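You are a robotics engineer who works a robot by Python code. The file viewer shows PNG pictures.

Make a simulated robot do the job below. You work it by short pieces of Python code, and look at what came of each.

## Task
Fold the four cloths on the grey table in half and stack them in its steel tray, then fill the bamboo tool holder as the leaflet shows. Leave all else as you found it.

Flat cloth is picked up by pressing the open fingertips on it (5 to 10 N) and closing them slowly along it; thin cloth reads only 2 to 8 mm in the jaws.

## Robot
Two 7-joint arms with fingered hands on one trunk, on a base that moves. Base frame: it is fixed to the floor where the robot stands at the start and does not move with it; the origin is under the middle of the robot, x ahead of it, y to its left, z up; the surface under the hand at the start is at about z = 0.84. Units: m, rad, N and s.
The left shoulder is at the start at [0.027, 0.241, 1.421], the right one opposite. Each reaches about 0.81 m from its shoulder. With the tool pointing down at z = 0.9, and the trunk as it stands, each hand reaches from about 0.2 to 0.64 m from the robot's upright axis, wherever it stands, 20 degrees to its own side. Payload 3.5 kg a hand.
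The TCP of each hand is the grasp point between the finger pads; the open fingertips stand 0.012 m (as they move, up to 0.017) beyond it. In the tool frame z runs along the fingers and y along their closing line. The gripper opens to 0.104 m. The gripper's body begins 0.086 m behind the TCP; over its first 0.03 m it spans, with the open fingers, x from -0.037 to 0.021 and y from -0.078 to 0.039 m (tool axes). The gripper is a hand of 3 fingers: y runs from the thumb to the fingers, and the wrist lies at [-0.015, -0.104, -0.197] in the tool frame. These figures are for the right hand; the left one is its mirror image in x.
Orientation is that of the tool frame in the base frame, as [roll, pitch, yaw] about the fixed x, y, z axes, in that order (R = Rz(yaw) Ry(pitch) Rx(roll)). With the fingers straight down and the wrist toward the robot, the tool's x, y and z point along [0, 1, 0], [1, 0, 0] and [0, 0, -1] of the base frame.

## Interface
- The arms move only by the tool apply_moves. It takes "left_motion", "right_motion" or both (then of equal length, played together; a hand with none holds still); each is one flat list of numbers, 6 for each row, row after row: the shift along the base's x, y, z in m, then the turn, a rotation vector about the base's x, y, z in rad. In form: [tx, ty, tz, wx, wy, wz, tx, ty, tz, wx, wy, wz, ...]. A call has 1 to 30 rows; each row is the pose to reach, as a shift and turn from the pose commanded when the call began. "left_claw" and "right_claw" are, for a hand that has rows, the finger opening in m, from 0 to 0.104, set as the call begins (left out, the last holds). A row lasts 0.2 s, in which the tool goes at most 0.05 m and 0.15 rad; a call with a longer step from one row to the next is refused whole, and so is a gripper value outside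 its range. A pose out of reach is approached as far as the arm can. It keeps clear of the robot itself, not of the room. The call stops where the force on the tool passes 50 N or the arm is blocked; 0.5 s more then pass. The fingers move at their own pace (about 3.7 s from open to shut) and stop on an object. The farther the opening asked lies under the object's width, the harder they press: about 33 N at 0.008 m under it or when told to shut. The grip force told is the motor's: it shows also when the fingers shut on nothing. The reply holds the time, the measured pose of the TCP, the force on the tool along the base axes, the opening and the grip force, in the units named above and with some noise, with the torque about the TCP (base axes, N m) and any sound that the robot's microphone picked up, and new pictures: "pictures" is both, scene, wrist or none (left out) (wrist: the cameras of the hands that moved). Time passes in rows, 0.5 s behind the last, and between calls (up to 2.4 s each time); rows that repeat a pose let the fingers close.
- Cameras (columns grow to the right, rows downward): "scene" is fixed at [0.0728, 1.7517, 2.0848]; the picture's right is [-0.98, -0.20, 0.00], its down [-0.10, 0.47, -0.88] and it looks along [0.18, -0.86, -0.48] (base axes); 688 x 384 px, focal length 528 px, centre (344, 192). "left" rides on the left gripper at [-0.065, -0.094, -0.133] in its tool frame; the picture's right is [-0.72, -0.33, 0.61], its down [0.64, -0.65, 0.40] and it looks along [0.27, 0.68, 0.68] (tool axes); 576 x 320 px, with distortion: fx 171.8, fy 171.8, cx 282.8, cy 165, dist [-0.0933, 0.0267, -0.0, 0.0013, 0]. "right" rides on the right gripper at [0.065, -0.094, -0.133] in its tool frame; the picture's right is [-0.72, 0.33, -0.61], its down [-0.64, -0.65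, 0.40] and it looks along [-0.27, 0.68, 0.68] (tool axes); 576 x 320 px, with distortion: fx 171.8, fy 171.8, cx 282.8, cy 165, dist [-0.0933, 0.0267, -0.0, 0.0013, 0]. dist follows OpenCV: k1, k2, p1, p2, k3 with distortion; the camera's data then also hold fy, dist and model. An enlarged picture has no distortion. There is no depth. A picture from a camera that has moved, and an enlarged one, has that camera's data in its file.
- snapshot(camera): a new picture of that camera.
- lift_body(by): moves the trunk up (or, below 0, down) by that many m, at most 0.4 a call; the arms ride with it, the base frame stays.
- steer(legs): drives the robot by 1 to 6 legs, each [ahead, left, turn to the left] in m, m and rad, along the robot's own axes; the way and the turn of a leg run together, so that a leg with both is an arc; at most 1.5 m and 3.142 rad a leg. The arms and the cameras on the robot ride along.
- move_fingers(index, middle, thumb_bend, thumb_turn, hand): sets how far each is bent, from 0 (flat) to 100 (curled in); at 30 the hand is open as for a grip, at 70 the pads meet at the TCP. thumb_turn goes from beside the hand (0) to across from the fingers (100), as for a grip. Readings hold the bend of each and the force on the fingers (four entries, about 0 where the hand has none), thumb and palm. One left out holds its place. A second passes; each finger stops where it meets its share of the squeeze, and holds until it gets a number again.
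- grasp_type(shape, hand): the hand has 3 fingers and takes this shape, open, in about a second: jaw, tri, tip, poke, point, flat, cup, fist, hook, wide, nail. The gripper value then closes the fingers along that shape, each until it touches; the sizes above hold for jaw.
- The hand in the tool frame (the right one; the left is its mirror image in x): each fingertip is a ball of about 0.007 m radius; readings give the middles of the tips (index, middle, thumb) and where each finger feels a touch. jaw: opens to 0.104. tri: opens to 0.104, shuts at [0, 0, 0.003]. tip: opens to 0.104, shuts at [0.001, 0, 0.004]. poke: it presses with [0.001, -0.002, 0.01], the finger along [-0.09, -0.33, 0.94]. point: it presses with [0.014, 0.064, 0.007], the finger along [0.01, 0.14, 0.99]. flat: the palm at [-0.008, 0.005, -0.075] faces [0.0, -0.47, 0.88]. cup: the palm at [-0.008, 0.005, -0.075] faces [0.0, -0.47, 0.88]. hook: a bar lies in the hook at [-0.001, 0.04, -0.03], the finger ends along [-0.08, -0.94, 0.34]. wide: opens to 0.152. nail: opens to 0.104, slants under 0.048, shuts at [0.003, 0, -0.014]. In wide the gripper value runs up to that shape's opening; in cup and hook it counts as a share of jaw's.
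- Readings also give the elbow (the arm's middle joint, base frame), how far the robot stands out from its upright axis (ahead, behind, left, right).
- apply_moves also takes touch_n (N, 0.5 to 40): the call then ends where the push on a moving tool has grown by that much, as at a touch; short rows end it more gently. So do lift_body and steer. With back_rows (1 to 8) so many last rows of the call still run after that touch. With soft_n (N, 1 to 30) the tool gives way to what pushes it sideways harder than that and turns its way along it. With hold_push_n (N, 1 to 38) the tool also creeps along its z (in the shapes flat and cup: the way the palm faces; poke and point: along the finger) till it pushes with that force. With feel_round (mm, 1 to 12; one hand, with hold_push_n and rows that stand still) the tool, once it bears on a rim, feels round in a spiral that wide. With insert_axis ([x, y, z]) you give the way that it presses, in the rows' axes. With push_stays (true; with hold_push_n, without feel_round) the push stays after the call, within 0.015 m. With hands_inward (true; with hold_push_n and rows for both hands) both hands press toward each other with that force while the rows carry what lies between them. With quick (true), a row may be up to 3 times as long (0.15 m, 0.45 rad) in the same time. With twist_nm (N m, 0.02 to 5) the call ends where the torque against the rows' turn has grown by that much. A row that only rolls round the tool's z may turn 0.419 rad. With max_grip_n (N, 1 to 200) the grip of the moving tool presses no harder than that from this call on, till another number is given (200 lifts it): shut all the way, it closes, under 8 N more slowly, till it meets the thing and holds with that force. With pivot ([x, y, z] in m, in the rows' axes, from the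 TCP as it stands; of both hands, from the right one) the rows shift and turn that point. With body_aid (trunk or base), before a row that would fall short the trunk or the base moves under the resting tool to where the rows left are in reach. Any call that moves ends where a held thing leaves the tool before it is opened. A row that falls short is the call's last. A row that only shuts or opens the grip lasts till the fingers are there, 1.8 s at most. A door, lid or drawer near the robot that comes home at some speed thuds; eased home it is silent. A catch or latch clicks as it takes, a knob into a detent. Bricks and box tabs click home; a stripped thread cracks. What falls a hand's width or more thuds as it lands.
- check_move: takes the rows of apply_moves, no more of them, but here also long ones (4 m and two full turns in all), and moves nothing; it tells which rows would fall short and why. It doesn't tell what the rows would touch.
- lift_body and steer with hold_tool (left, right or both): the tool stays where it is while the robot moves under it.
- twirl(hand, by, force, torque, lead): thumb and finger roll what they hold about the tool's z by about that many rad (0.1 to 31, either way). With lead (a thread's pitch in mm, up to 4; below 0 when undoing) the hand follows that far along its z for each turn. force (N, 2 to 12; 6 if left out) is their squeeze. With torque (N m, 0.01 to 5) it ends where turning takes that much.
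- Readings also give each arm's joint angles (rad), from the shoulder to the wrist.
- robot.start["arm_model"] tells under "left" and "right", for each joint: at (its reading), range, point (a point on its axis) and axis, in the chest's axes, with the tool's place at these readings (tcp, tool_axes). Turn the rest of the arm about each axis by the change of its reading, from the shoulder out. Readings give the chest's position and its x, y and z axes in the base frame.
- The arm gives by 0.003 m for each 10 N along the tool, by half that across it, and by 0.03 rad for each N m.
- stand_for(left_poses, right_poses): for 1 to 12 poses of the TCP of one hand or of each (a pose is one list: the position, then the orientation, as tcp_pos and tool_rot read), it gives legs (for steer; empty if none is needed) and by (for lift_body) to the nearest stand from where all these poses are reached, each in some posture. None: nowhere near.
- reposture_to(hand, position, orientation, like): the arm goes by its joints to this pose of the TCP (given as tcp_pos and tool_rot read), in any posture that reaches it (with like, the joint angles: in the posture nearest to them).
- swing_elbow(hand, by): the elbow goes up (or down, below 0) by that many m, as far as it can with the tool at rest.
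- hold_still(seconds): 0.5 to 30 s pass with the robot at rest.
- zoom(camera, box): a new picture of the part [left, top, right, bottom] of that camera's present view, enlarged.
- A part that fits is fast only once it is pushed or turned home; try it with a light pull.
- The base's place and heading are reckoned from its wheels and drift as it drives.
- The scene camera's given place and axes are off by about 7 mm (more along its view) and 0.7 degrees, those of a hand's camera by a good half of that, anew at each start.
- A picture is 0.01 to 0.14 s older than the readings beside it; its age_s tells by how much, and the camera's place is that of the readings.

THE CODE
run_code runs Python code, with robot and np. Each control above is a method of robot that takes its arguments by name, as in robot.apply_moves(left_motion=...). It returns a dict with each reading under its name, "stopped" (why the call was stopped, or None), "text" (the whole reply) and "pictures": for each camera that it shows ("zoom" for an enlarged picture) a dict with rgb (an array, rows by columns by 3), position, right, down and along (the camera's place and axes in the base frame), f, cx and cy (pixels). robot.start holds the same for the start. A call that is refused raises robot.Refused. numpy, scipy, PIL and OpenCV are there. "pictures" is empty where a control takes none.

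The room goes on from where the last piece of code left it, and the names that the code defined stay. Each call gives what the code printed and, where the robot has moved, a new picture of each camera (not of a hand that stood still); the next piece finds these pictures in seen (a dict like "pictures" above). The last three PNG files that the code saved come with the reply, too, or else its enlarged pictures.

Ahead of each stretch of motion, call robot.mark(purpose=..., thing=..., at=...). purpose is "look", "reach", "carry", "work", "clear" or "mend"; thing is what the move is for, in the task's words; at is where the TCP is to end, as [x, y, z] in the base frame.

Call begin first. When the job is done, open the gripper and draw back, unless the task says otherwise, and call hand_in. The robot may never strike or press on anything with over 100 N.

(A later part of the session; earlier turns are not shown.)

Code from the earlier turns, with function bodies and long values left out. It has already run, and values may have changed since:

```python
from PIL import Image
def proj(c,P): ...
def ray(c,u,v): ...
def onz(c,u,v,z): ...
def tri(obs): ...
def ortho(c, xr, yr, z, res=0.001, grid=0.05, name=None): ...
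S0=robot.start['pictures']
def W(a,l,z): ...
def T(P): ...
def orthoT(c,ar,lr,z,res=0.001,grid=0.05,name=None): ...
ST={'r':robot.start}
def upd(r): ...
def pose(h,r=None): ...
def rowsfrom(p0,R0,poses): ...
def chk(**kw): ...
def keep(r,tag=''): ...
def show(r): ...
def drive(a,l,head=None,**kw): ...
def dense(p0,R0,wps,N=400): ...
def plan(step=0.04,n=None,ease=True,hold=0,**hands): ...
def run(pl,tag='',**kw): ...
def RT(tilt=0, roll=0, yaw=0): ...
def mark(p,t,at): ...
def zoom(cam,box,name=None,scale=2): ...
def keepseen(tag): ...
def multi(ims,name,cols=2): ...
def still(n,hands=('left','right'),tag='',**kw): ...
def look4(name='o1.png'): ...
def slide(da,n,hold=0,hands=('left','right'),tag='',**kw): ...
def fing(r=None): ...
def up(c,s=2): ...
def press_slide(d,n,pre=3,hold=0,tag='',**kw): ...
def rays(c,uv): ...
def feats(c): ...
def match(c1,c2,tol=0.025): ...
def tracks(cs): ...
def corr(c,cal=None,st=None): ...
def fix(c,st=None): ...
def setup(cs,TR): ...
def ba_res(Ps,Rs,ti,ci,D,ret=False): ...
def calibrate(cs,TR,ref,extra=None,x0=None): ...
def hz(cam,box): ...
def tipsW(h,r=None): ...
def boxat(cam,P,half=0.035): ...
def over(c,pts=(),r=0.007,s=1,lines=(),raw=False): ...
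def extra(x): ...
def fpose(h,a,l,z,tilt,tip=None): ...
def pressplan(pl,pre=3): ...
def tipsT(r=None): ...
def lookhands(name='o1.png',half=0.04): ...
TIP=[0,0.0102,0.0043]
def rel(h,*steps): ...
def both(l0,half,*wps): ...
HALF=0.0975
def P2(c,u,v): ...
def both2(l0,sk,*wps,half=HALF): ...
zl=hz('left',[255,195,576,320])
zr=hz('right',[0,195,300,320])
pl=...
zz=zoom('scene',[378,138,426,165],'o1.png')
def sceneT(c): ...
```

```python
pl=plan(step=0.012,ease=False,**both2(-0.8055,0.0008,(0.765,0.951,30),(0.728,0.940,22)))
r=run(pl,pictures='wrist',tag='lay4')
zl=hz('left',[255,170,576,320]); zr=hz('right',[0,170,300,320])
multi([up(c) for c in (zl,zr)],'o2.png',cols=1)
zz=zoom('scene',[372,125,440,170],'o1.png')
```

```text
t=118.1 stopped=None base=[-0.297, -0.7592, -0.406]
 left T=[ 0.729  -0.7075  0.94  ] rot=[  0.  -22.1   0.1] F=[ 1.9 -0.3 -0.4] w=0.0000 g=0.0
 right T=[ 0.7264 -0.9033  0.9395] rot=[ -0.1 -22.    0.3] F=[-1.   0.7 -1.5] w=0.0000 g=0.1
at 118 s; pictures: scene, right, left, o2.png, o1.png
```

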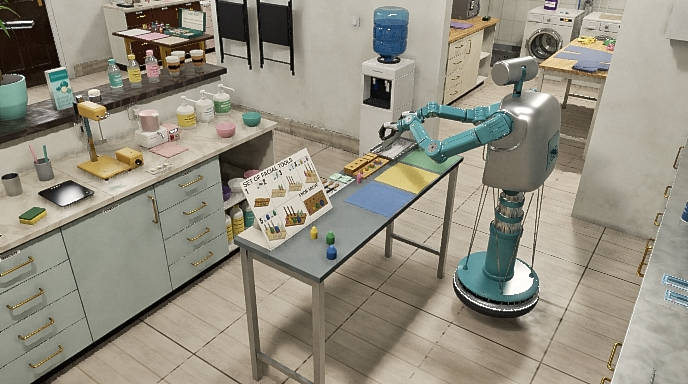

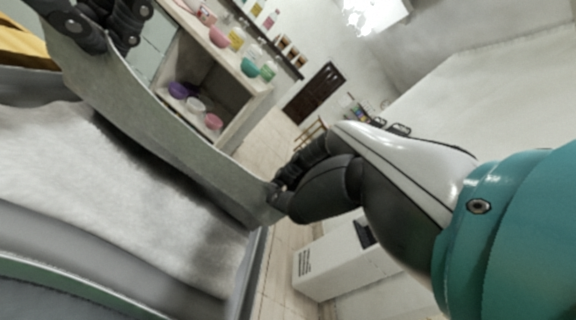

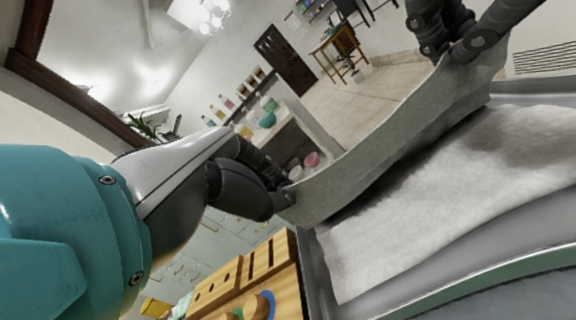

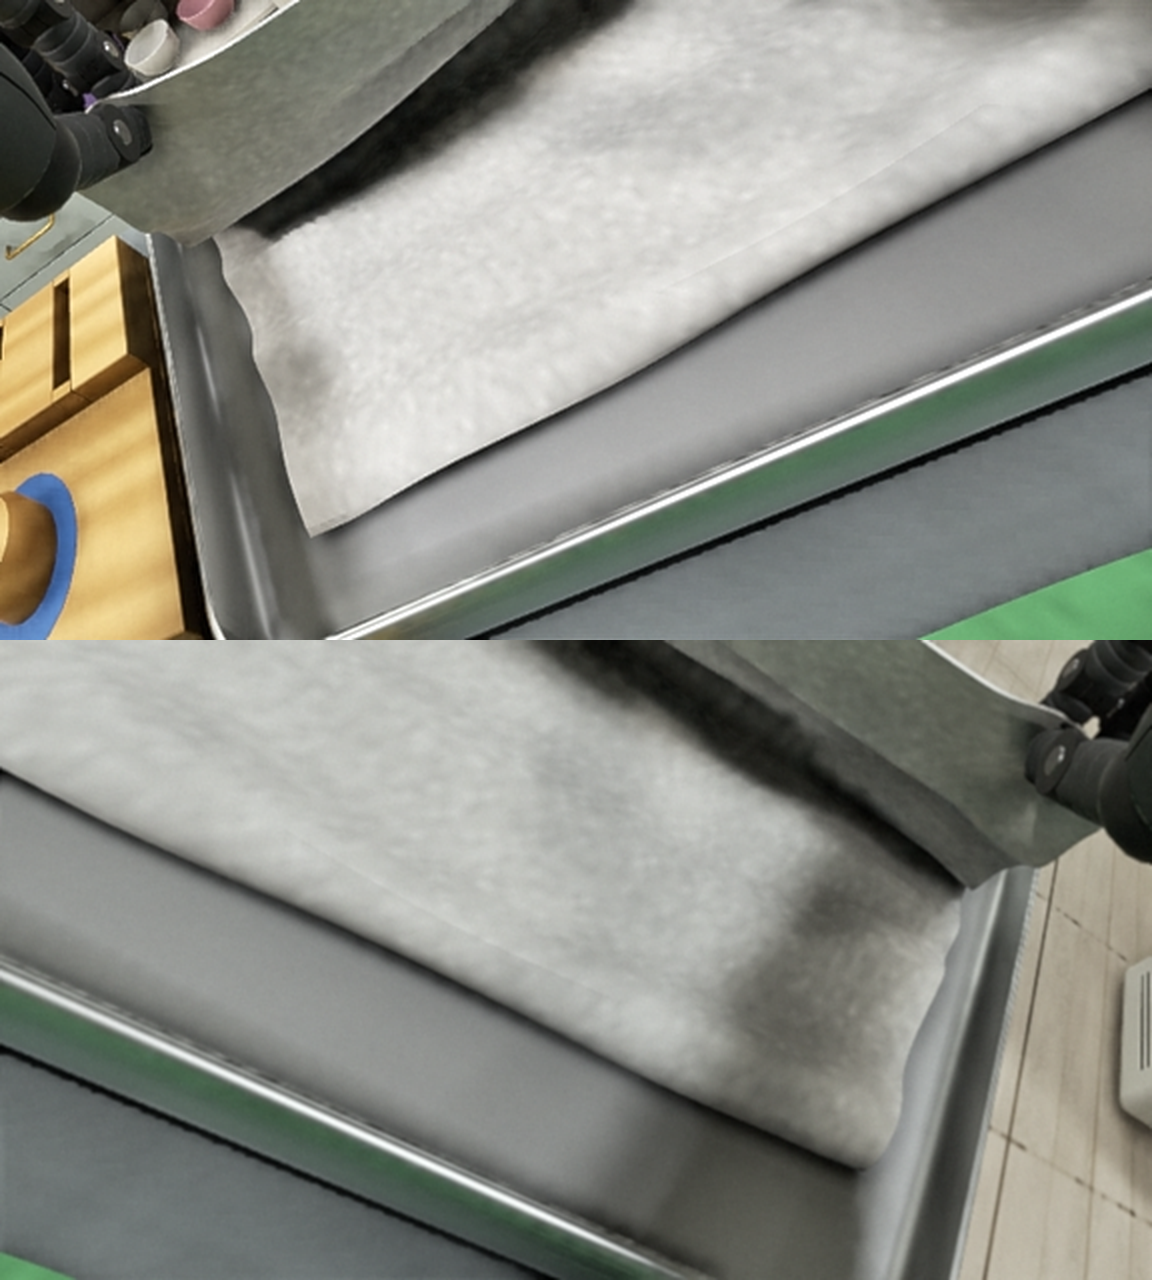

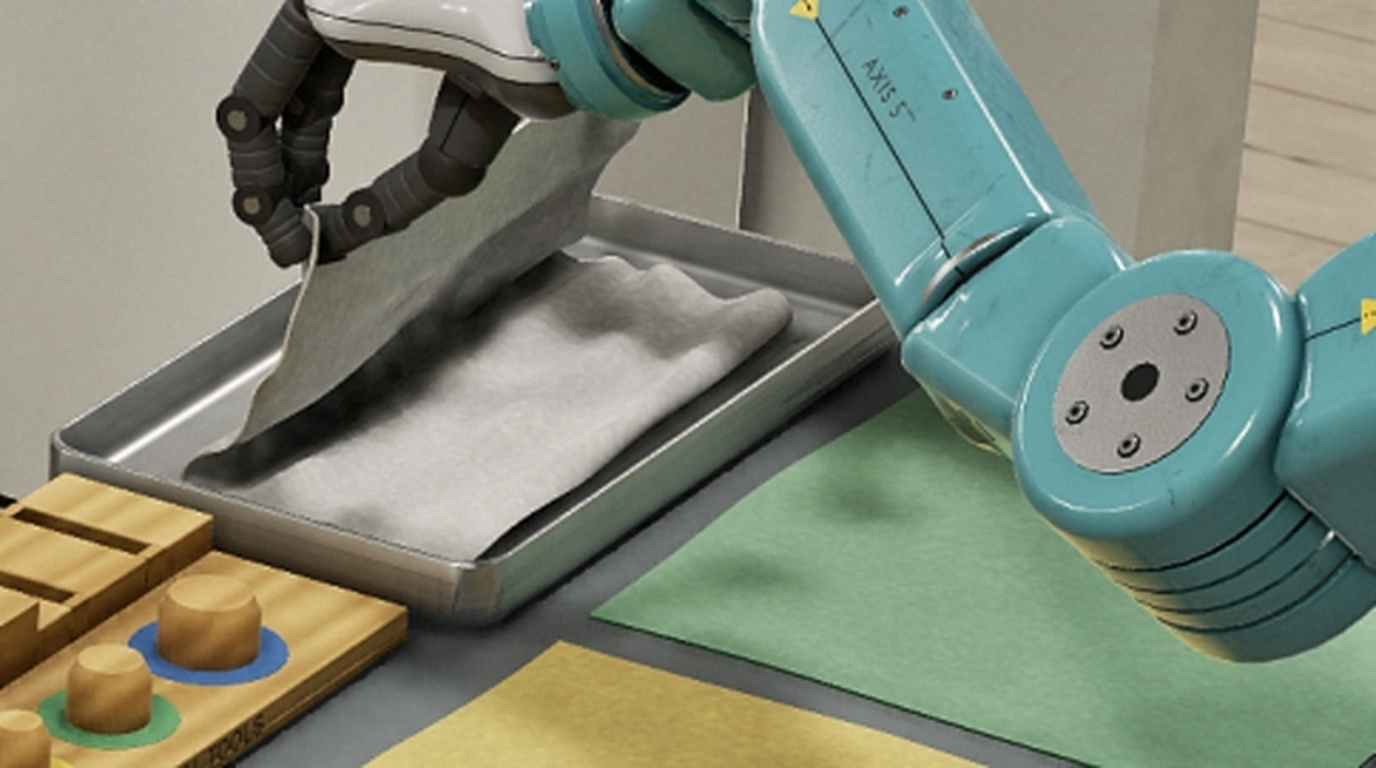

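```python
pl=plan(step=0.012,ease=False,**both2(-0.8055,-0.003,(0.698,0.912,24),(0.677,0.877,26)))
r=run(pl,pictures='wrist',tag='lay5')
zz=zoom('scene',[372,125,440,170],'o1.png')
zl=hz('left',[235,130,500,320]); zr=hz('right',[70,130,330,320])
multi([Image.fromarray(c['rgb']) for c in (zl,zr)],'o2.png')
```

```text
t=120.4 stopped=None base=[-0.297, -0.7592, -0.406]
 left T=[ 0.6737 -0.7084  0.8776] rot=[  0.  -26.    0.1] F=[1.8 0.3 0. ] w=0.0000 g=0.0
 right T=[ 0.6804 -0.9021  0.8775] rot=[ -0.1 -26.   -0.1] F=[ 0.5  0.3 -0.4] w=0.0000 g=0.1
at 121 s; pictures: scene, right, left, o1.png, o2.png
```

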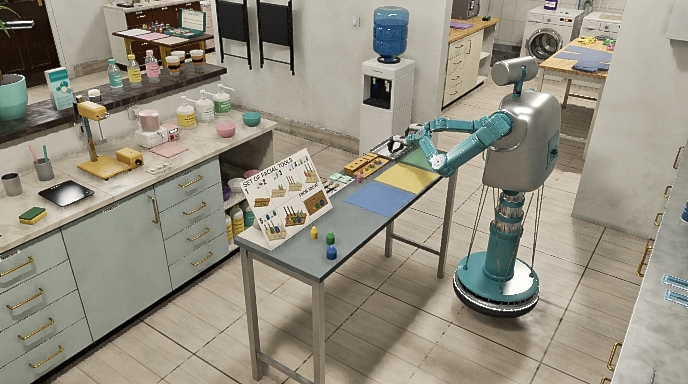

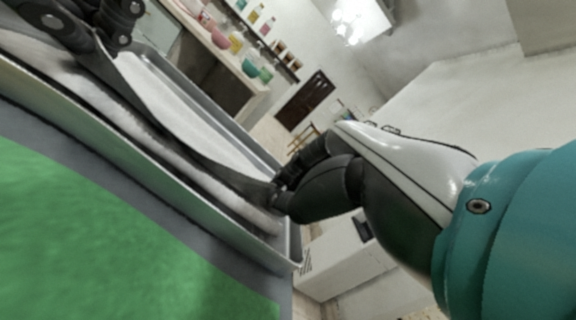

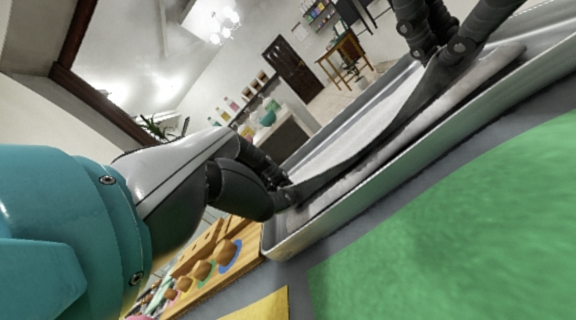

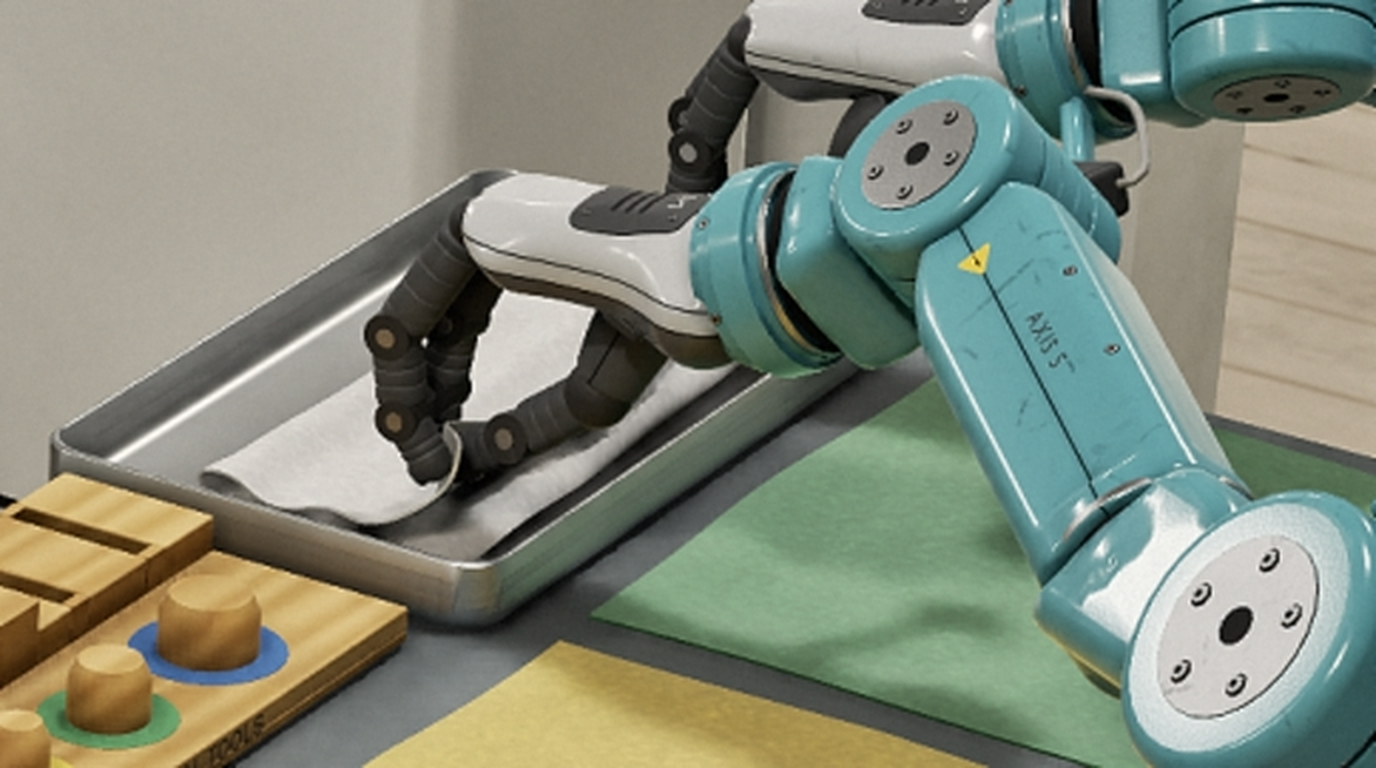

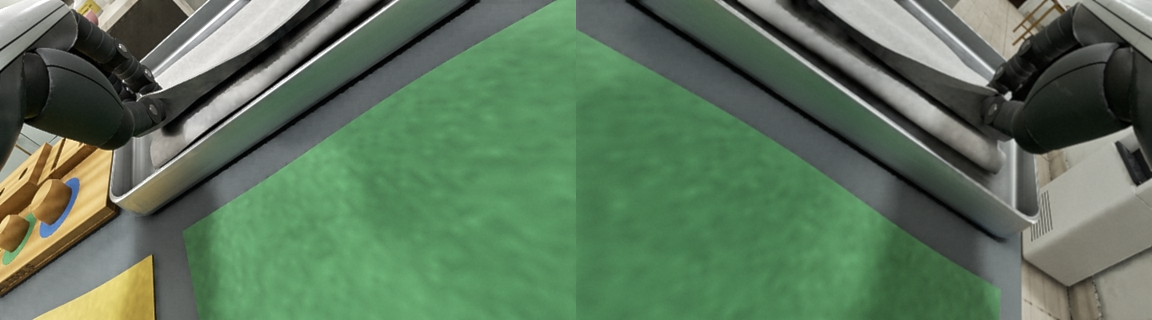

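```python
r=run(plan(n=4,ease=False,**both2(-0.8055,-0.003,(0.670,0.889,48))))
mark('clear','white cloth',W(0.58,-0.709,0.93))
pl=plan(n=4,ease=False,**both2(-0.8055,-0.003,(0.675,0.897,48)))
p2=plan(n=5,ease=False,**both2(-0.8055,0,(0.645,0.903,46),(0.60,0.925,35)))
def plan_from(start,step=0.04,n=None,ease=True,**hands):
    sv=ST['r']; fake=dict(sv)
    for h,(p,R) in start.items(): fake[h+'_tcp_pos']=p; fake[h+'_tool_rot']=R.as_euler('xyz')
    ST['r']=fake
    try: return plan(step=step,n=n,ease=ease,**hands)
    finally: ST['r']=sv
def chain(pl,**kw):
    p2=plan_from({h:ps[-1] for h,ps in pl.items()},**kw); return {h:pl[h]+p2[h] for h in pl}
pl=chain(pl,n=6,ease=False,**both2(-0.8055,0,(0.645,0.903,46),(0.61,0.93,28),(0.58,0.945,20)))
r=run(pl,left_claw=0.022,right_claw=0.022,pictures='wrist',tag='white_done')
zz=zoom('scene',[372,125,440,170],'o1.png')
zl=hz('left',[250,60,540,300]); zr=hz('right',[30,60,320,300])
multi([orthoT(fix(c),(0.61,0.83),(-0.98,-0.63),0.85,0.0005,0.02) for c in (zl,zr)],'o2.png')
```

```text
t=121.8 stopped=None base=[-0.297, -0.7592, -0.406]
 left T=[ 0.6672 -0.7071  0.8889] rot=[ -0.  -47.9  -0.2] F=[ 3.4 -0.1 -0.8] w=0.0000 g=0.1
 right T=[ 0.6735 -0.9036  0.889 ] rot=[ -0.  -48.1  -0.1] F=[-1.5  0.6 -1. ] w=0.0000 g=0.0
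t=124.4 stopped=None base=[-0.297, -0.7592, -0.406]
 left T=[ 0.5798 -0.7088  0.9449] rot=[ -0.  -20.1  -0.1] F=[ 1.9  0.1 -0.6] w=0.0226 g=0.0
 right T=[ 0.5795 -0.9029  0.9451] rot=[  0.1 -20.1   0. ] F=[-0.3  0.6 -0.3] w=0.0222 g=0.2
at 124 s; pictures: scene, right, left, o1.png, o2.png
```

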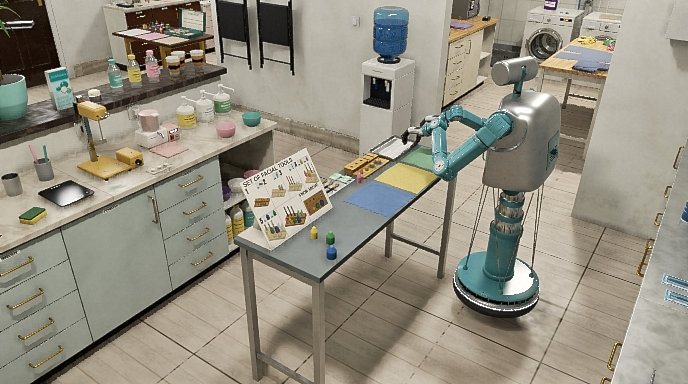

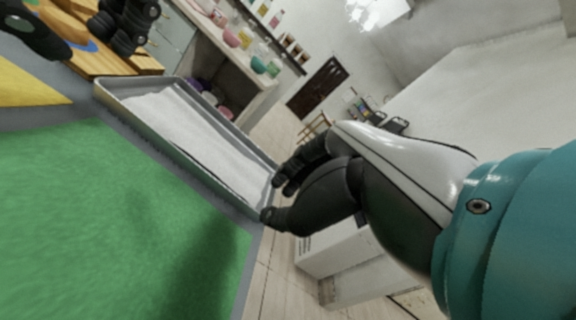

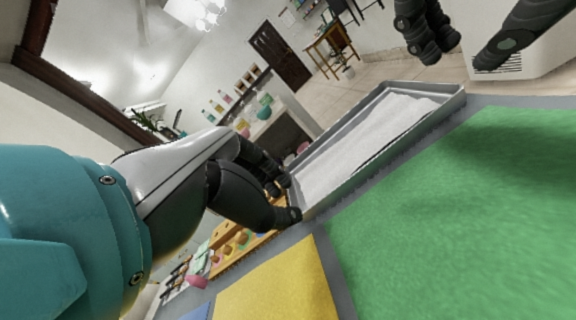

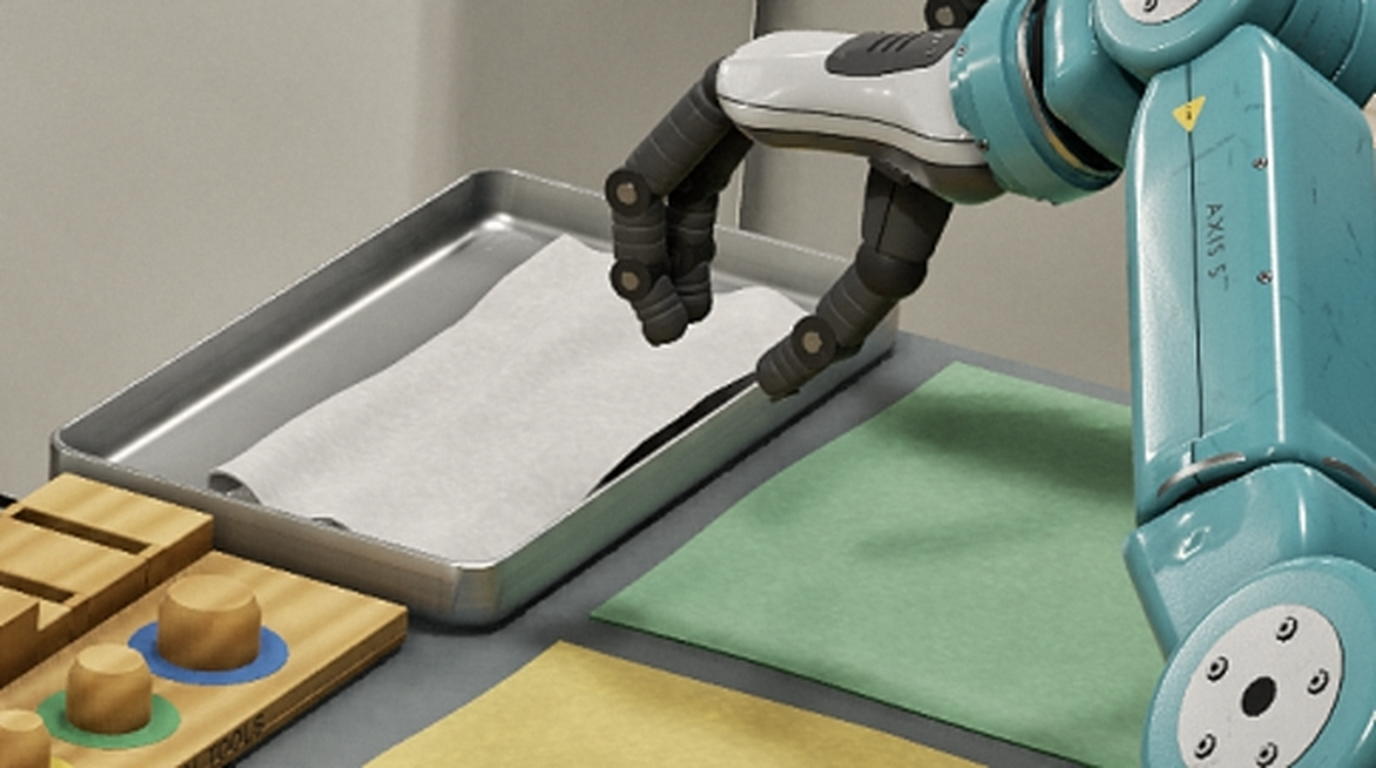

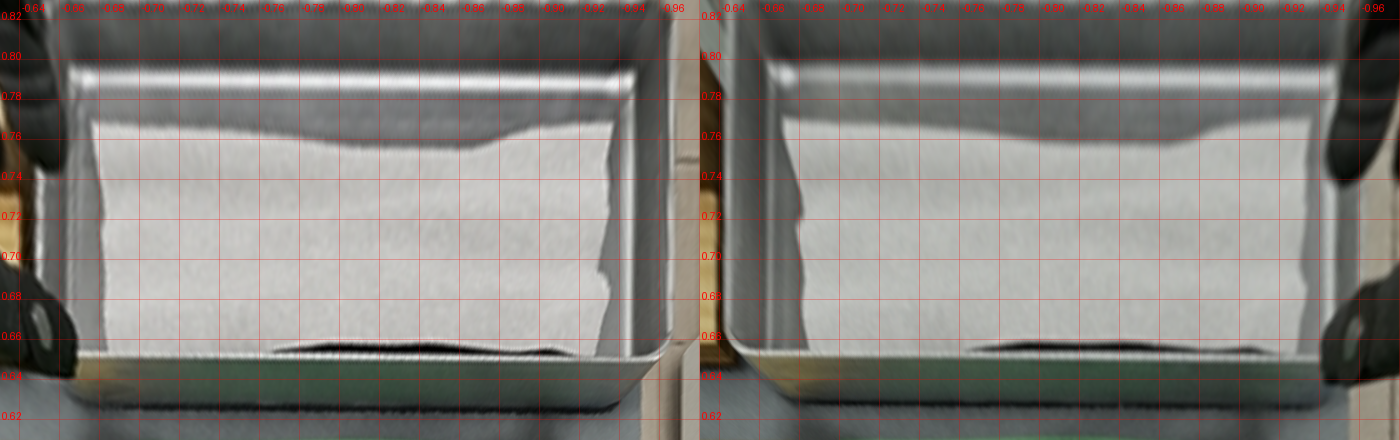

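```python
mark('reach','green cloth',W(0.374,-0.72,0.846))
r=drive(-0.12,-0.815)
for h in('left','right'): r=upd(robot.move_fingers(index=68,middle=68,thumb_bend=33,hand=h))
def hover(l0,a=0.365):
    pl=plan(step=0.035,left=[fpose('left',a,l0+HALF,0.895,28,TIP)],right=[fpose('right',a,l0-HALF,0.895,28,TIP)])
    r=run(pl,pictures='wrist',tag='hover')
    ZE={'left':hz('left',[270,0,540,250]),'right':hz('right',[30,0,300,250])}
    multi([orthoT(fix(c),(0.33,0.41),(l0-0.16,l0+0.16),0.84,0.00025,0.01) for c in ZE.values()],'o3.png',cols=1); return ZE
ZE=hover(-0.816)
```

```text
t=125.9 stopped=None base=[-0.4185, -0.7073, -0.396]
 left T=[ 0.444  -0.7019  0.9452] rot=[  0.1 -20.2   0.6] F=[ 1.  -0.  -0.4] w=0.0226 g=0.0
 right T=[ 0.4459 -0.8963  0.9455] rot=[  0.1 -20.2   0.6] F=[-0.2  0.6 -0.2] w=0.0222 g=0.0
t=130.3 stopped=None base=[-0.419, -0.7072, -0.396]
 left T=[ 0.354  -0.7188  0.8943] rot=[ -0.1 -28.    0.2] F=[ 2.3 -0.  -0.3] w=0.0503 g=0.0
 right T=[ 0.3533 -0.9133  0.894 ] rot=[ -0.1 -27.8   0.2] F=[-0.9  0.7 -0.5] w=0.0503 g=0.0
at 130 s; pictures: scene, right, left, o3.png
```

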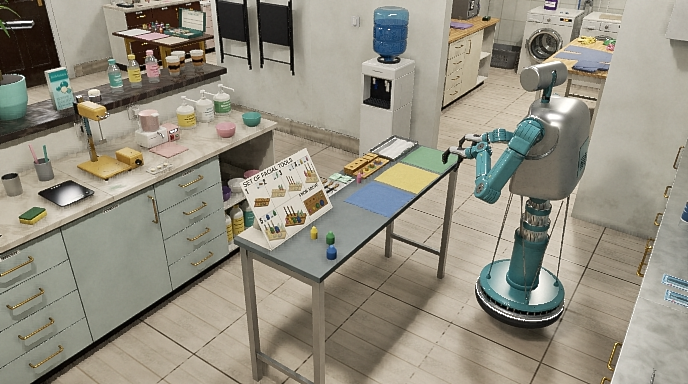

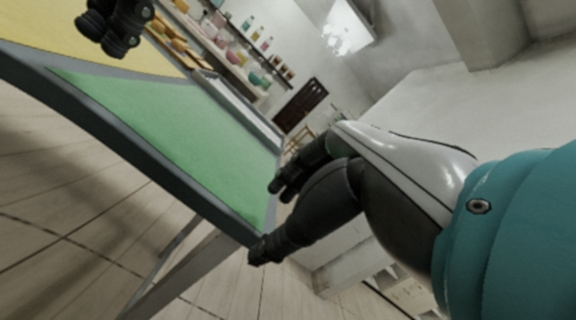

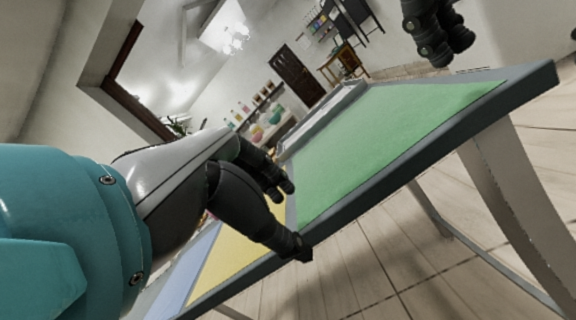

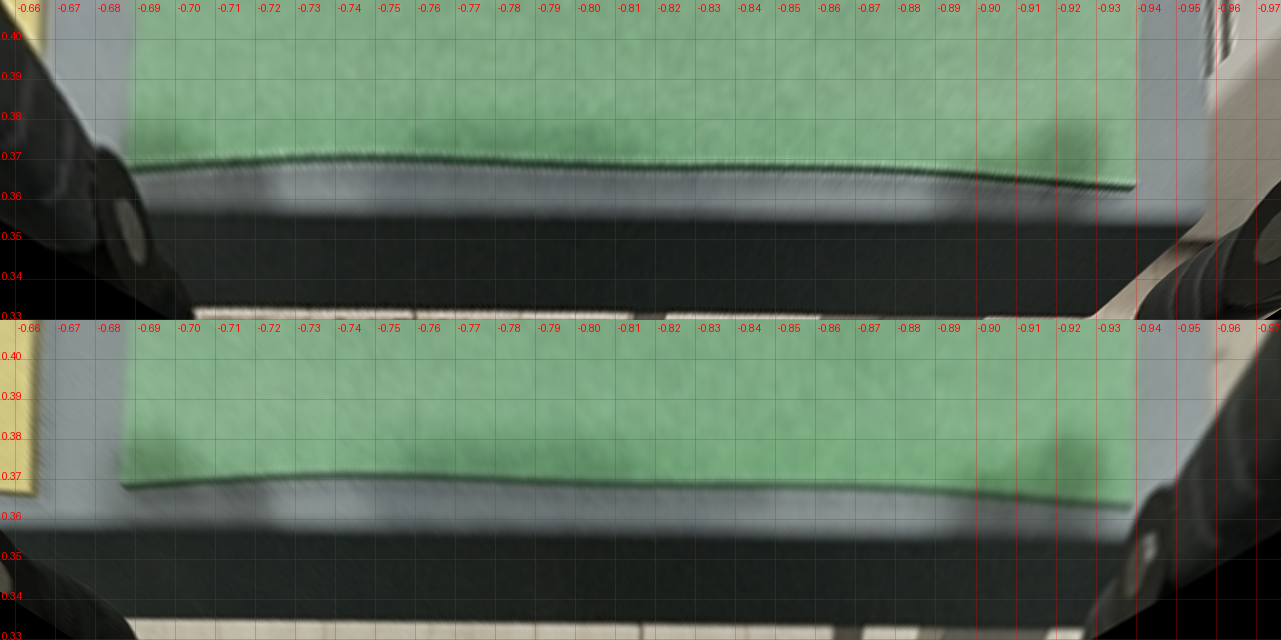

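```python
def drag_edge(name,l0,ae,ac,inset=0.023):
    ls={'left':l0+HALF,'right':l0-HALF}
    pl=plan(step=0.025,ease=False,**{h:[fpose(h,ac[h]+inset-0.004,ls[h],0.868,40,TIP),fpose(h,ac[h]+inset,ls[h],0.8515,44,TIP)] for h in ls})
    run(pl); tipsT()
    mark('work',name,W(ae['left']-0.011,ls['left'],0.842))
    z=fpose('left',0,0,0.8515,50,TIP)[0][2]
    pl=pressplan(plan(n=6,ease=False,**{h:[(W(ae[h]-0.008,ls[h],z),RT(tilt=50))] for h in ls}),4)
    run(pl,hold_push_n=8,insert_axis=[0,0,-1]); tipsT()
    pl={}
    for h in ls:
        p,R=pose(h); t=T(p); da=ae[h]-0.011-t[0]+0.002; dz=0.8422-t[2]+0.003
        pl[h]=[(p+W(da-0.002,0,0),R),(p+W(da-0.002,0,dz*0.55),R),(p+W(da,0,dz),R)]
    run(pl); tipsT()
def edge_view(l0):
    Z=lookhands()
    uv=proj(S0['scene'],np.array([W(a,l,0.84) for a in(0.30,0.45) for l in(l0-0.17,l0+0.17)]))
    zz=zoom('scene',[*uv.min(0),*uv.max(0)],'o2.png'); return Z
drag_edge('green cloth',-0.813,{'left':0.359,'right':0.3567},{'left':0.370,'right':0.365})
Z=edge_view(-0.813)
```

```text
t=131.5 stopped=None base=[-0.419, -0.7072, -0.396]
 left T=[ 0.3831 -0.7154  0.8468] rot=[  0.  -43.9  -0.2] F=[ 2.5 -0.  -0.2] w=0.0503 g=0.0
 right T=[ 0.3781 -0.9103  0.847 ] rot=[  0.  -44.   -0.4] F=[-1.8  0.2 -0.3] w=0.0503 g=0.2
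left [[0.3932, -0.7212, 0.8511], [0.393, -0.7042, 0.851], [0.3446, -0.7085, 0.8076]]
right [[0.3878, -0.9042, 0.8507], [0.3876, -0.9212, 0.8511], [0.341, -0.9158, 0.8071]]
t=133.9 stopped=None base=[-0.419, -0.7072, -0.396]
 left T=[ 0.3523 -0.7155  0.8394] rot=[  0.1 -50.4  -0.1] F=[ 8.  -0.2  5.6] w=0.0551 g=0.0
 right T=[ 0.351  -0.9112  0.8394] rot=[  0.  -50.7   0.2] F=[ 3.5 -0.5  4.9] w=0.0559 g=0.1
left [[0.3657, -0.7213, 0.8468], [0.3671, -0.705, 0.8487], [0.3184, -0.7085, 0.7961]]
right [[0.3646, -0.905, 0.8479], [0.3653, -0.9223, 0.847], [0.319, -0.9171, 0.7955]]
t=134.8 stopped=None base=[-0.4215, -0.7058, -0.397]
 left T=[ 0.3482 -0.7152  0.8421] rot=[  0.2 -50.   -0.2] F=[ 3.8 -1.5  1.4] w=0.0518 g=0.1
 right T=[ 0.3454 -0.9109  0.842 ] rot=[  0.  -50.3   0.4] F=[-0.7  0.6  0.5] w=0.0518 g=0.1
left [[0.3588, -0.7209, 0.8487], [0.3605, -0.7048, 0.8482], [0.314, -0.7082, 0.799]]
right [[0.355, -0.9045, 0.8484], [0.3568, -0.9219, 0.8478], [0.313, -0.917, 0.7983]]
at 135 s; pictures: scene, right, left, o1.png, o2.png
```

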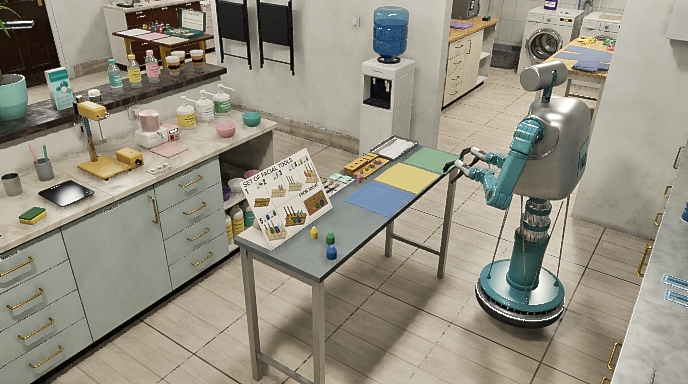

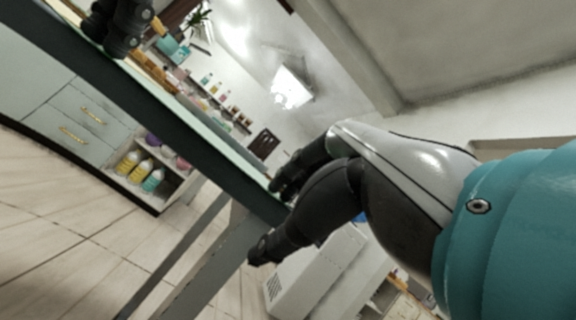

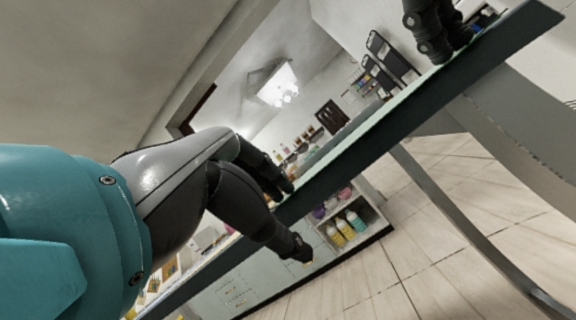

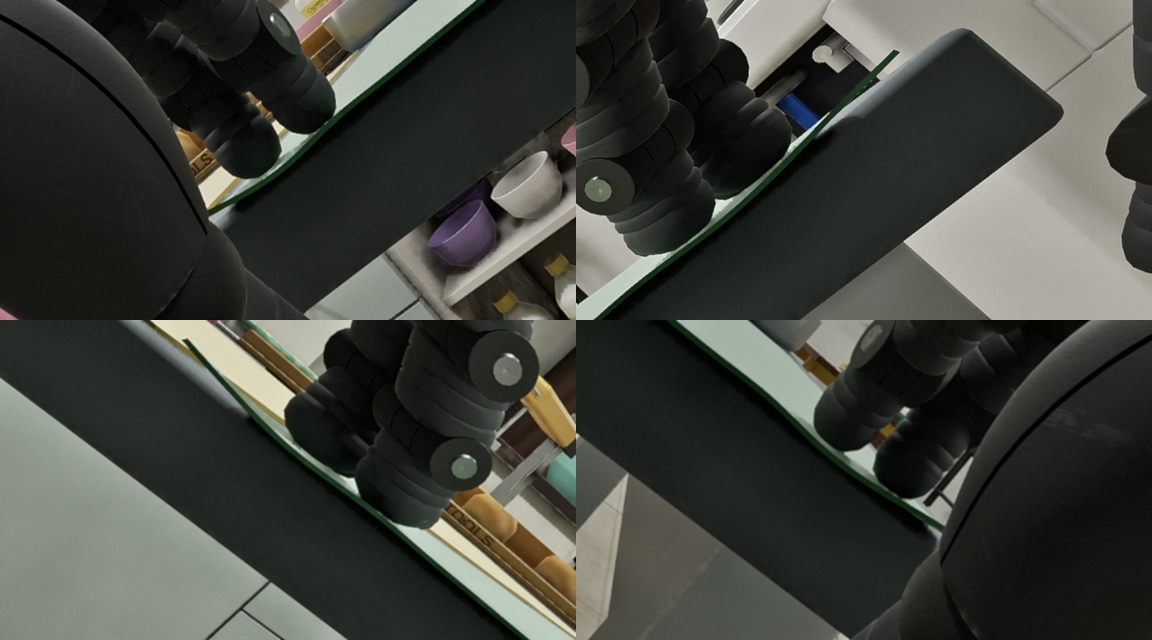

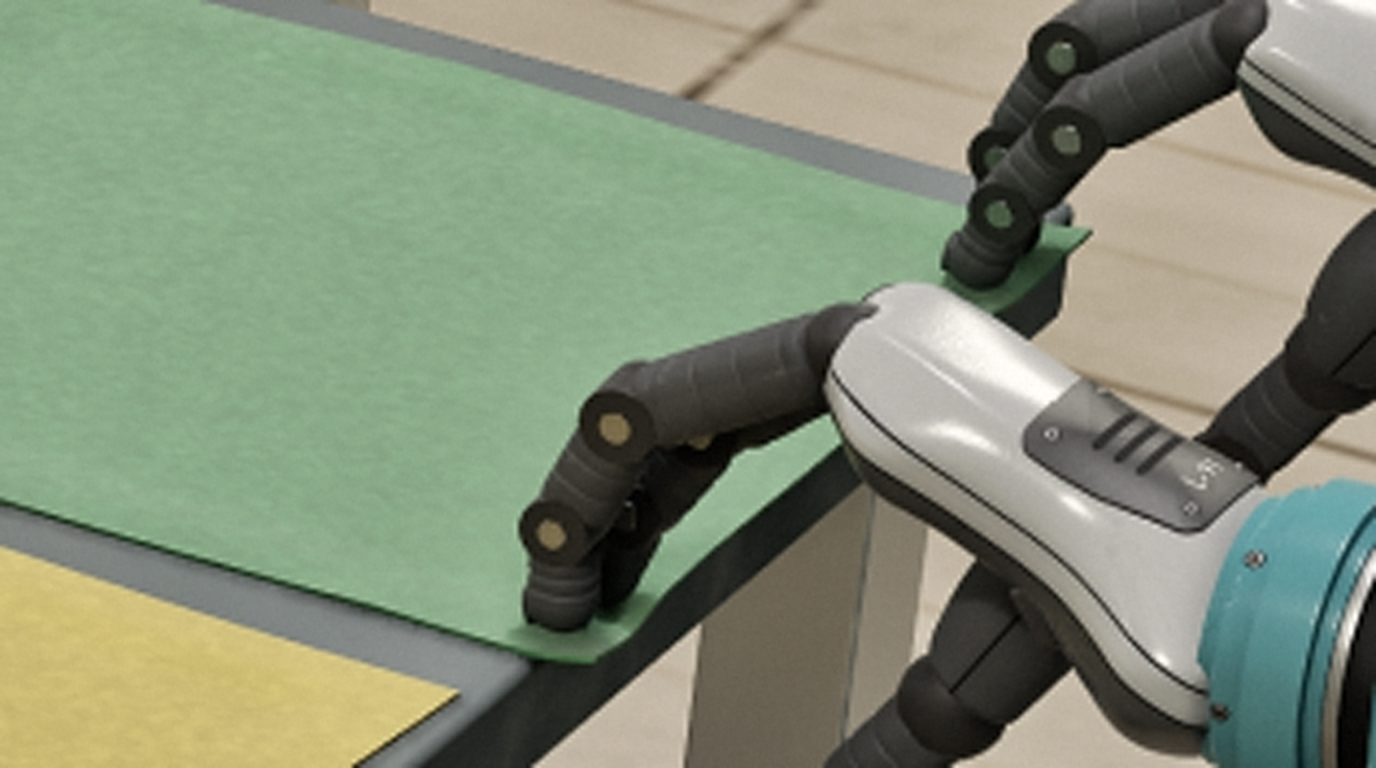

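```python
def corner(c,u,v,l):
    c=fix(c); d=T(ray(c,u,v)); p=T(c['position']); return (p+d*(l-p[1])/d[1]).round(4)
print(corner(Z['right','left'],186,21,-0.687),corner(Z['left','right'],319,52,-0.939))
print(corner(Z['left','right'],392,30,-0.957))
# edge under the hands, assuming it is level at z
for k,pts in ((('right','left'),[(330,150),(290,125)]),(('left','right'),[(140,222),(190,183)])):
    for u,v in pts:
        for l in((-0.7155,) if k[1]=='left' else(-0.9105,)): print(k,corner(Z[k],u,v,l))
```

```text
[ 0.3489 -0.687   0.8446] [ 0.3468 -0.939   0.844 ]
[ 0.3561 -0.957   0.8377]
('right', 'left') [ 0.3509 -0.7155  0.8428]
('right', 'left') [ 0.3421 -0.7155  0.8422]
('left', 'right') [ 0.3583 -0.9105  0.8401]
('left', 'right') [ 0.3449 -0.9105  0.8407]
at 135 s; pictures: none, as the robot has not moved
```

```python
def stroke(l0,ae,ac,inset=0.029,over=0.018,lift=True,via=None,tilt0=50):
    ls={'left':l0+HALF,'right':l0-HALF}
    if lift: pl=plan(n=4,ease=False,**{h:[fpose(h,ae[h]+0.003,ls[h],0.854,50,TIP),fpose(h,ac[h]+inset-0.001,ls[h],0.854,50,TIP),fpose(h,ac[h]+inset,ls[h],0.8515,50,TIP)] for h in ls})
    else: pl=plan(step=0.025,ease=False,**{h:[fpose(h,ac[h]+inset-0.005,ls[h],0.868,tilt0-3,TIP),fpose(h,ac[h]+inset,ls[h],0.8515,tilt0,TIP)] for h in ls})
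    run(pl); tipsT()
    z=fpose('left',0,0,0.8515,50,TIP)[0][2]
    fin={h:ae[h]-over+inset-0.003 for h in ls}   # finger centre at the end of the drag
    pl=pressplan(plan(n=3 if lift else 6,ease=False,**{h:[(W(fin[h]-0.0158,ls[h],z),RT(tilt=50))] for h in ls}),3)
    run(pl,hold_push_n=8,insert_axis=[0,0,-1]); tipsT()
    pl={}
    for h in ls:
        p,R=pose(h); t=T(p); da=ae[h]-0.011-t[0]+0.002; dz=0.8425-t[2]+0.003
        pl[h]=[(p+W(0.003,0,dz+0.0015),R),(p+W(da,0,dz+0.001),R),(p+W(da,0,dz),R)]
    run(pl); tipsT()
AE={'left':0.3585,'right':0.3565}
stroke(-0.813,AE,{'left':0.3485,'right':0.3465})
Z=edge_view(-0.813)
```

```text
t=136.0 stopped=None base=[-0.4214, -0.7059, -0.397]
 left T=[ 0.3682 -0.7153  0.8461] rot=[ -0.2 -50.2  -0.1] F=[ 2.9 -0.1 -0.4] w=0.0507 g=0.1
 right T=[ 0.3661 -0.9099  0.846 ] rot=[  0.3 -50.   -0.3] F=[-1.2  0.1 -2. ] w=0.0503 g=0.1
left [[0.3777, -0.7215, 0.8512], [0.3785, -0.7046, 0.8514], [0.3342, -0.7086, 0.8028]]
right [[0.3755, -0.9038, 0.8512], [0.3755, -0.9209, 0.8514], [0.3335, -0.9154, 0.8024]]
t=137.6 stopped=None base=[-0.4213, -0.7059, -0.397]
 left T=[ 0.3527 -0.7156  0.8392] rot=[ -0.1 -50.5  -0. ] F=[ 8.5 -0.1  6.4] w=0.0551 g=0.1
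 right T=[ 0.3514 -0.9113  0.8393] rot=[ -0.5 -50.3  -0.1] F=[4.  1.4 5.7] w=0.0555 g=0.1
left [[0.3654, -0.722, 0.8465], [0.3675, -0.7043, 0.848], [0.3189, -0.7088, 0.7958]]
right [[0.3651, -0.9058, 0.8471], [0.3656, -0.9223, 0.8469], [0.319, -0.9172, 0.7957]]
t=138.7 stopped=None base=[-0.4214, -0.7058, -0.397]
 left T=[ 0.3469 -0.7151  0.8427] rot=[ -0.  -50.1  -0.1] F=[ 3.3 -0.   1.4] w=0.0507 g=0.1
 right T=[ 0.3446 -0.9115  0.8426] rot=[ -0.4 -49.8  -0. ] F=[-1.7 -0.1  1. ] w=0.0507 g=0.0
left [[0.3561, -0.721, 0.8486], [0.3572, -0.704, 0.8482], [0.3128, -0.7082, 0.7995]]
right [[0.354, -0.9054, 0.8479], [0.3545, -0.9216, 0.8475], [0.3119, -0.9174, 0.7992]]
at 139 s; pictures: scene, o1.png, o2.png
```

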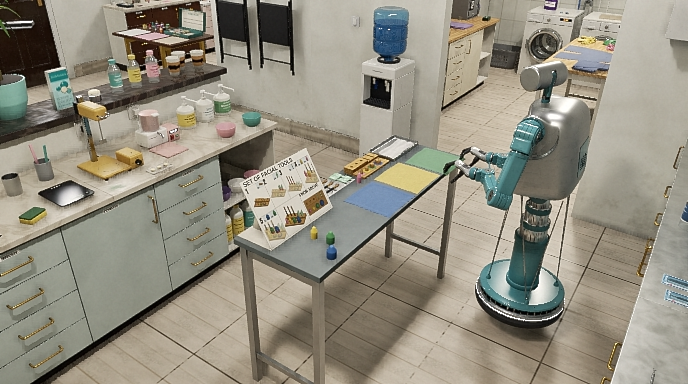

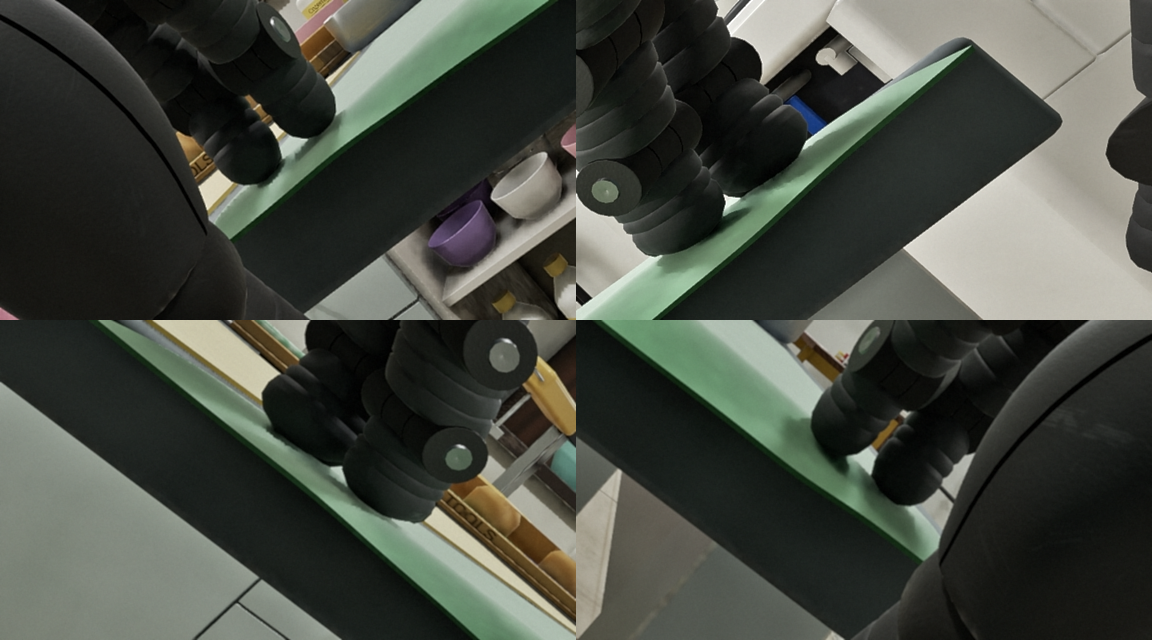

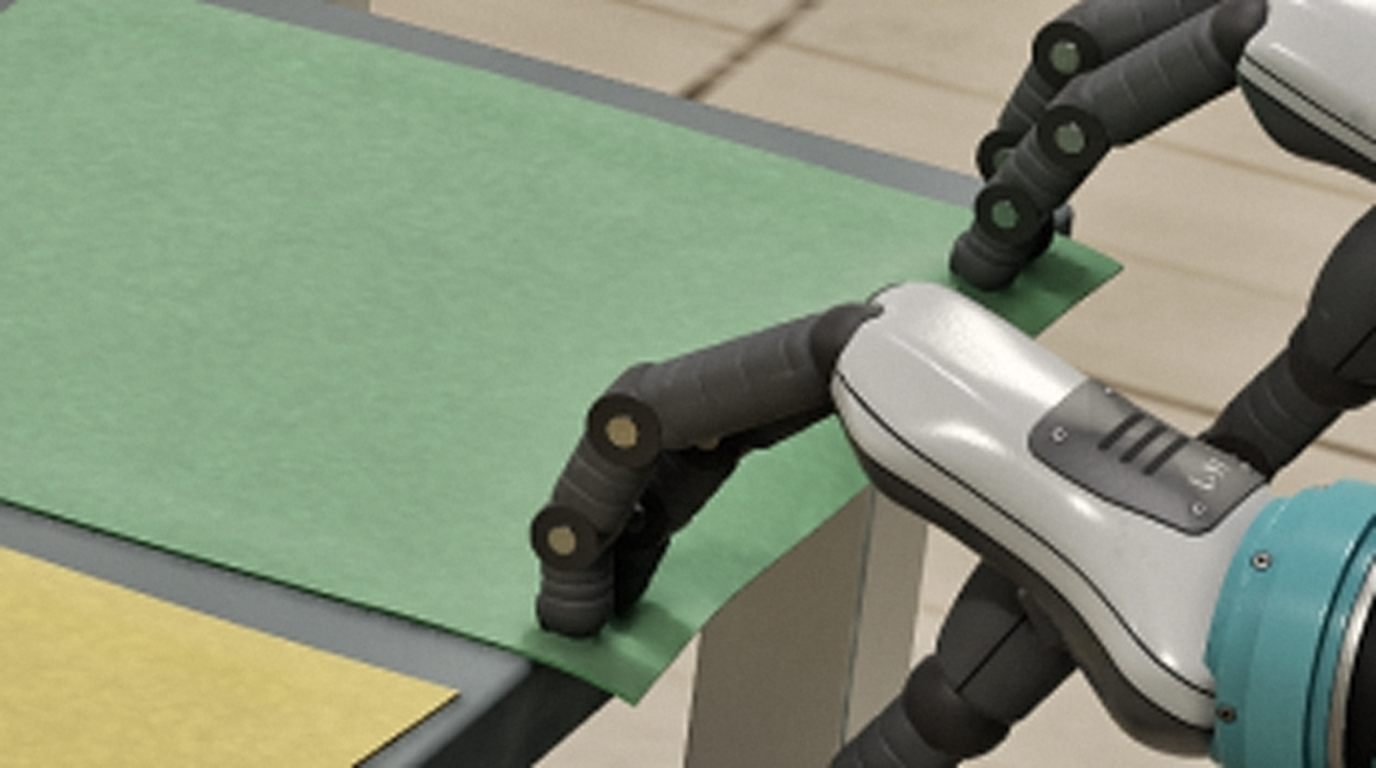

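```python
def grab_lift(name,l0):
    for h in('left','right'): r=upd(robot.move_fingers(thumb_bend=79,hand=h))
    r=upd(robot.hold_still(seconds=0.6)); fing(); print(r['left_bend'],r['right_bend'])
    mark('carry',name,W(0.455,l0+HALF,1.13))
    pl={h:rel(h,(-0.002,0,0.006)) for h in('left','right')}
    pl=chain(pl,step=0.02,ease=False,**both2(l0,0,(0.36,0.90,42)))
    r=run(pl,pictures='wrist',tag='lift'); fing(); print(r['left_bend'],r['right_bend'])
    return lookhands()
Z=grab_lift('green cloth',-0.813)
```

```text
{'left_moment': [0.02, -0.06, -0.07], 'left_finger forces': [0.0, 0.0, 0.1, 0.0, 0.1, 0.1], 'left_fingertips': [[-0.0065, 0.014, 0.0052], [0.0112, 0.0114, 0.0045], [-0.0024, 0.0025, -0.0012]], 'left_joint angles': [0.209, 0.464, -1.031, 1.92, -1.22, -1.065, 1.562], 'right_moment': [-0.05, -0.18, -0.09], 'right_finger forces': [0.0, 0.1, 0.0, 0.1, 0.0, 0.0], 'right_fingertips': [[0.0063, 0.0146, 0.0054], [-0.0117, 0.0123, 0.0057], [0.0028, 0.0015, -0.0004]], 'right_joint angles': [0.248, 0.473, -1.084, 1.922, -1.199, -1.112, 1.562]}
[64.0, 67.0, 74.0, 100.0] [64.0, 66.0, 74.0, 100.0]
t=143.6 stopped=None base=[-0.4214, -0.7058, -0.397]
 left T=[ 0.3601 -0.7155  0.8997] rot=[  0.1 -41.9   0.4] F=[ 2.7 -0.4 -1.3] w=0.0000 g=0.0
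 right T=[ 0.3596 -0.9102  0.8995] rot=[  0.3 -42.3   0. ] F=[-0.7  0.7 -1.3] w=0.0000 g=0.0
{'left_moment': [-0.02, -0.09, -0.06], 'left_finger forces': [0.0, 0.0, 0.0, 0.0, 0.1, 0.1], 'left_fingertips': [[-0.0065, 0.014, 0.0052], [0.0108, 0.0098, 0.0039], [-0.0028, 0.0026, -0.001]], 'left_joint angles': [0.305, 0.456, -0.956, 2.154, -0.815, -1.19, 1.18], 'right_moment': [-0.08, -0.23, -0.13], 'right_finger forces': [0.0, 0.0, 0.0, 0.0, 0.0, 0.0], 'right_fingertips': [[0.0066, 0.0135, 0.0048], [-0.011, 0.0094, 0.0038], [0.0026, 0.0021, -0.0008]], 'right_joint angles': [0.344, 0.473, -1.005, 2.149, -0.815, -1.21, 1.218]}
[63.0, 68.0, 74.0, 100.0] [63.0, 68.0, 74.0, 100.0]
at 144 s; pictures: scene, right, left, o1.png
```

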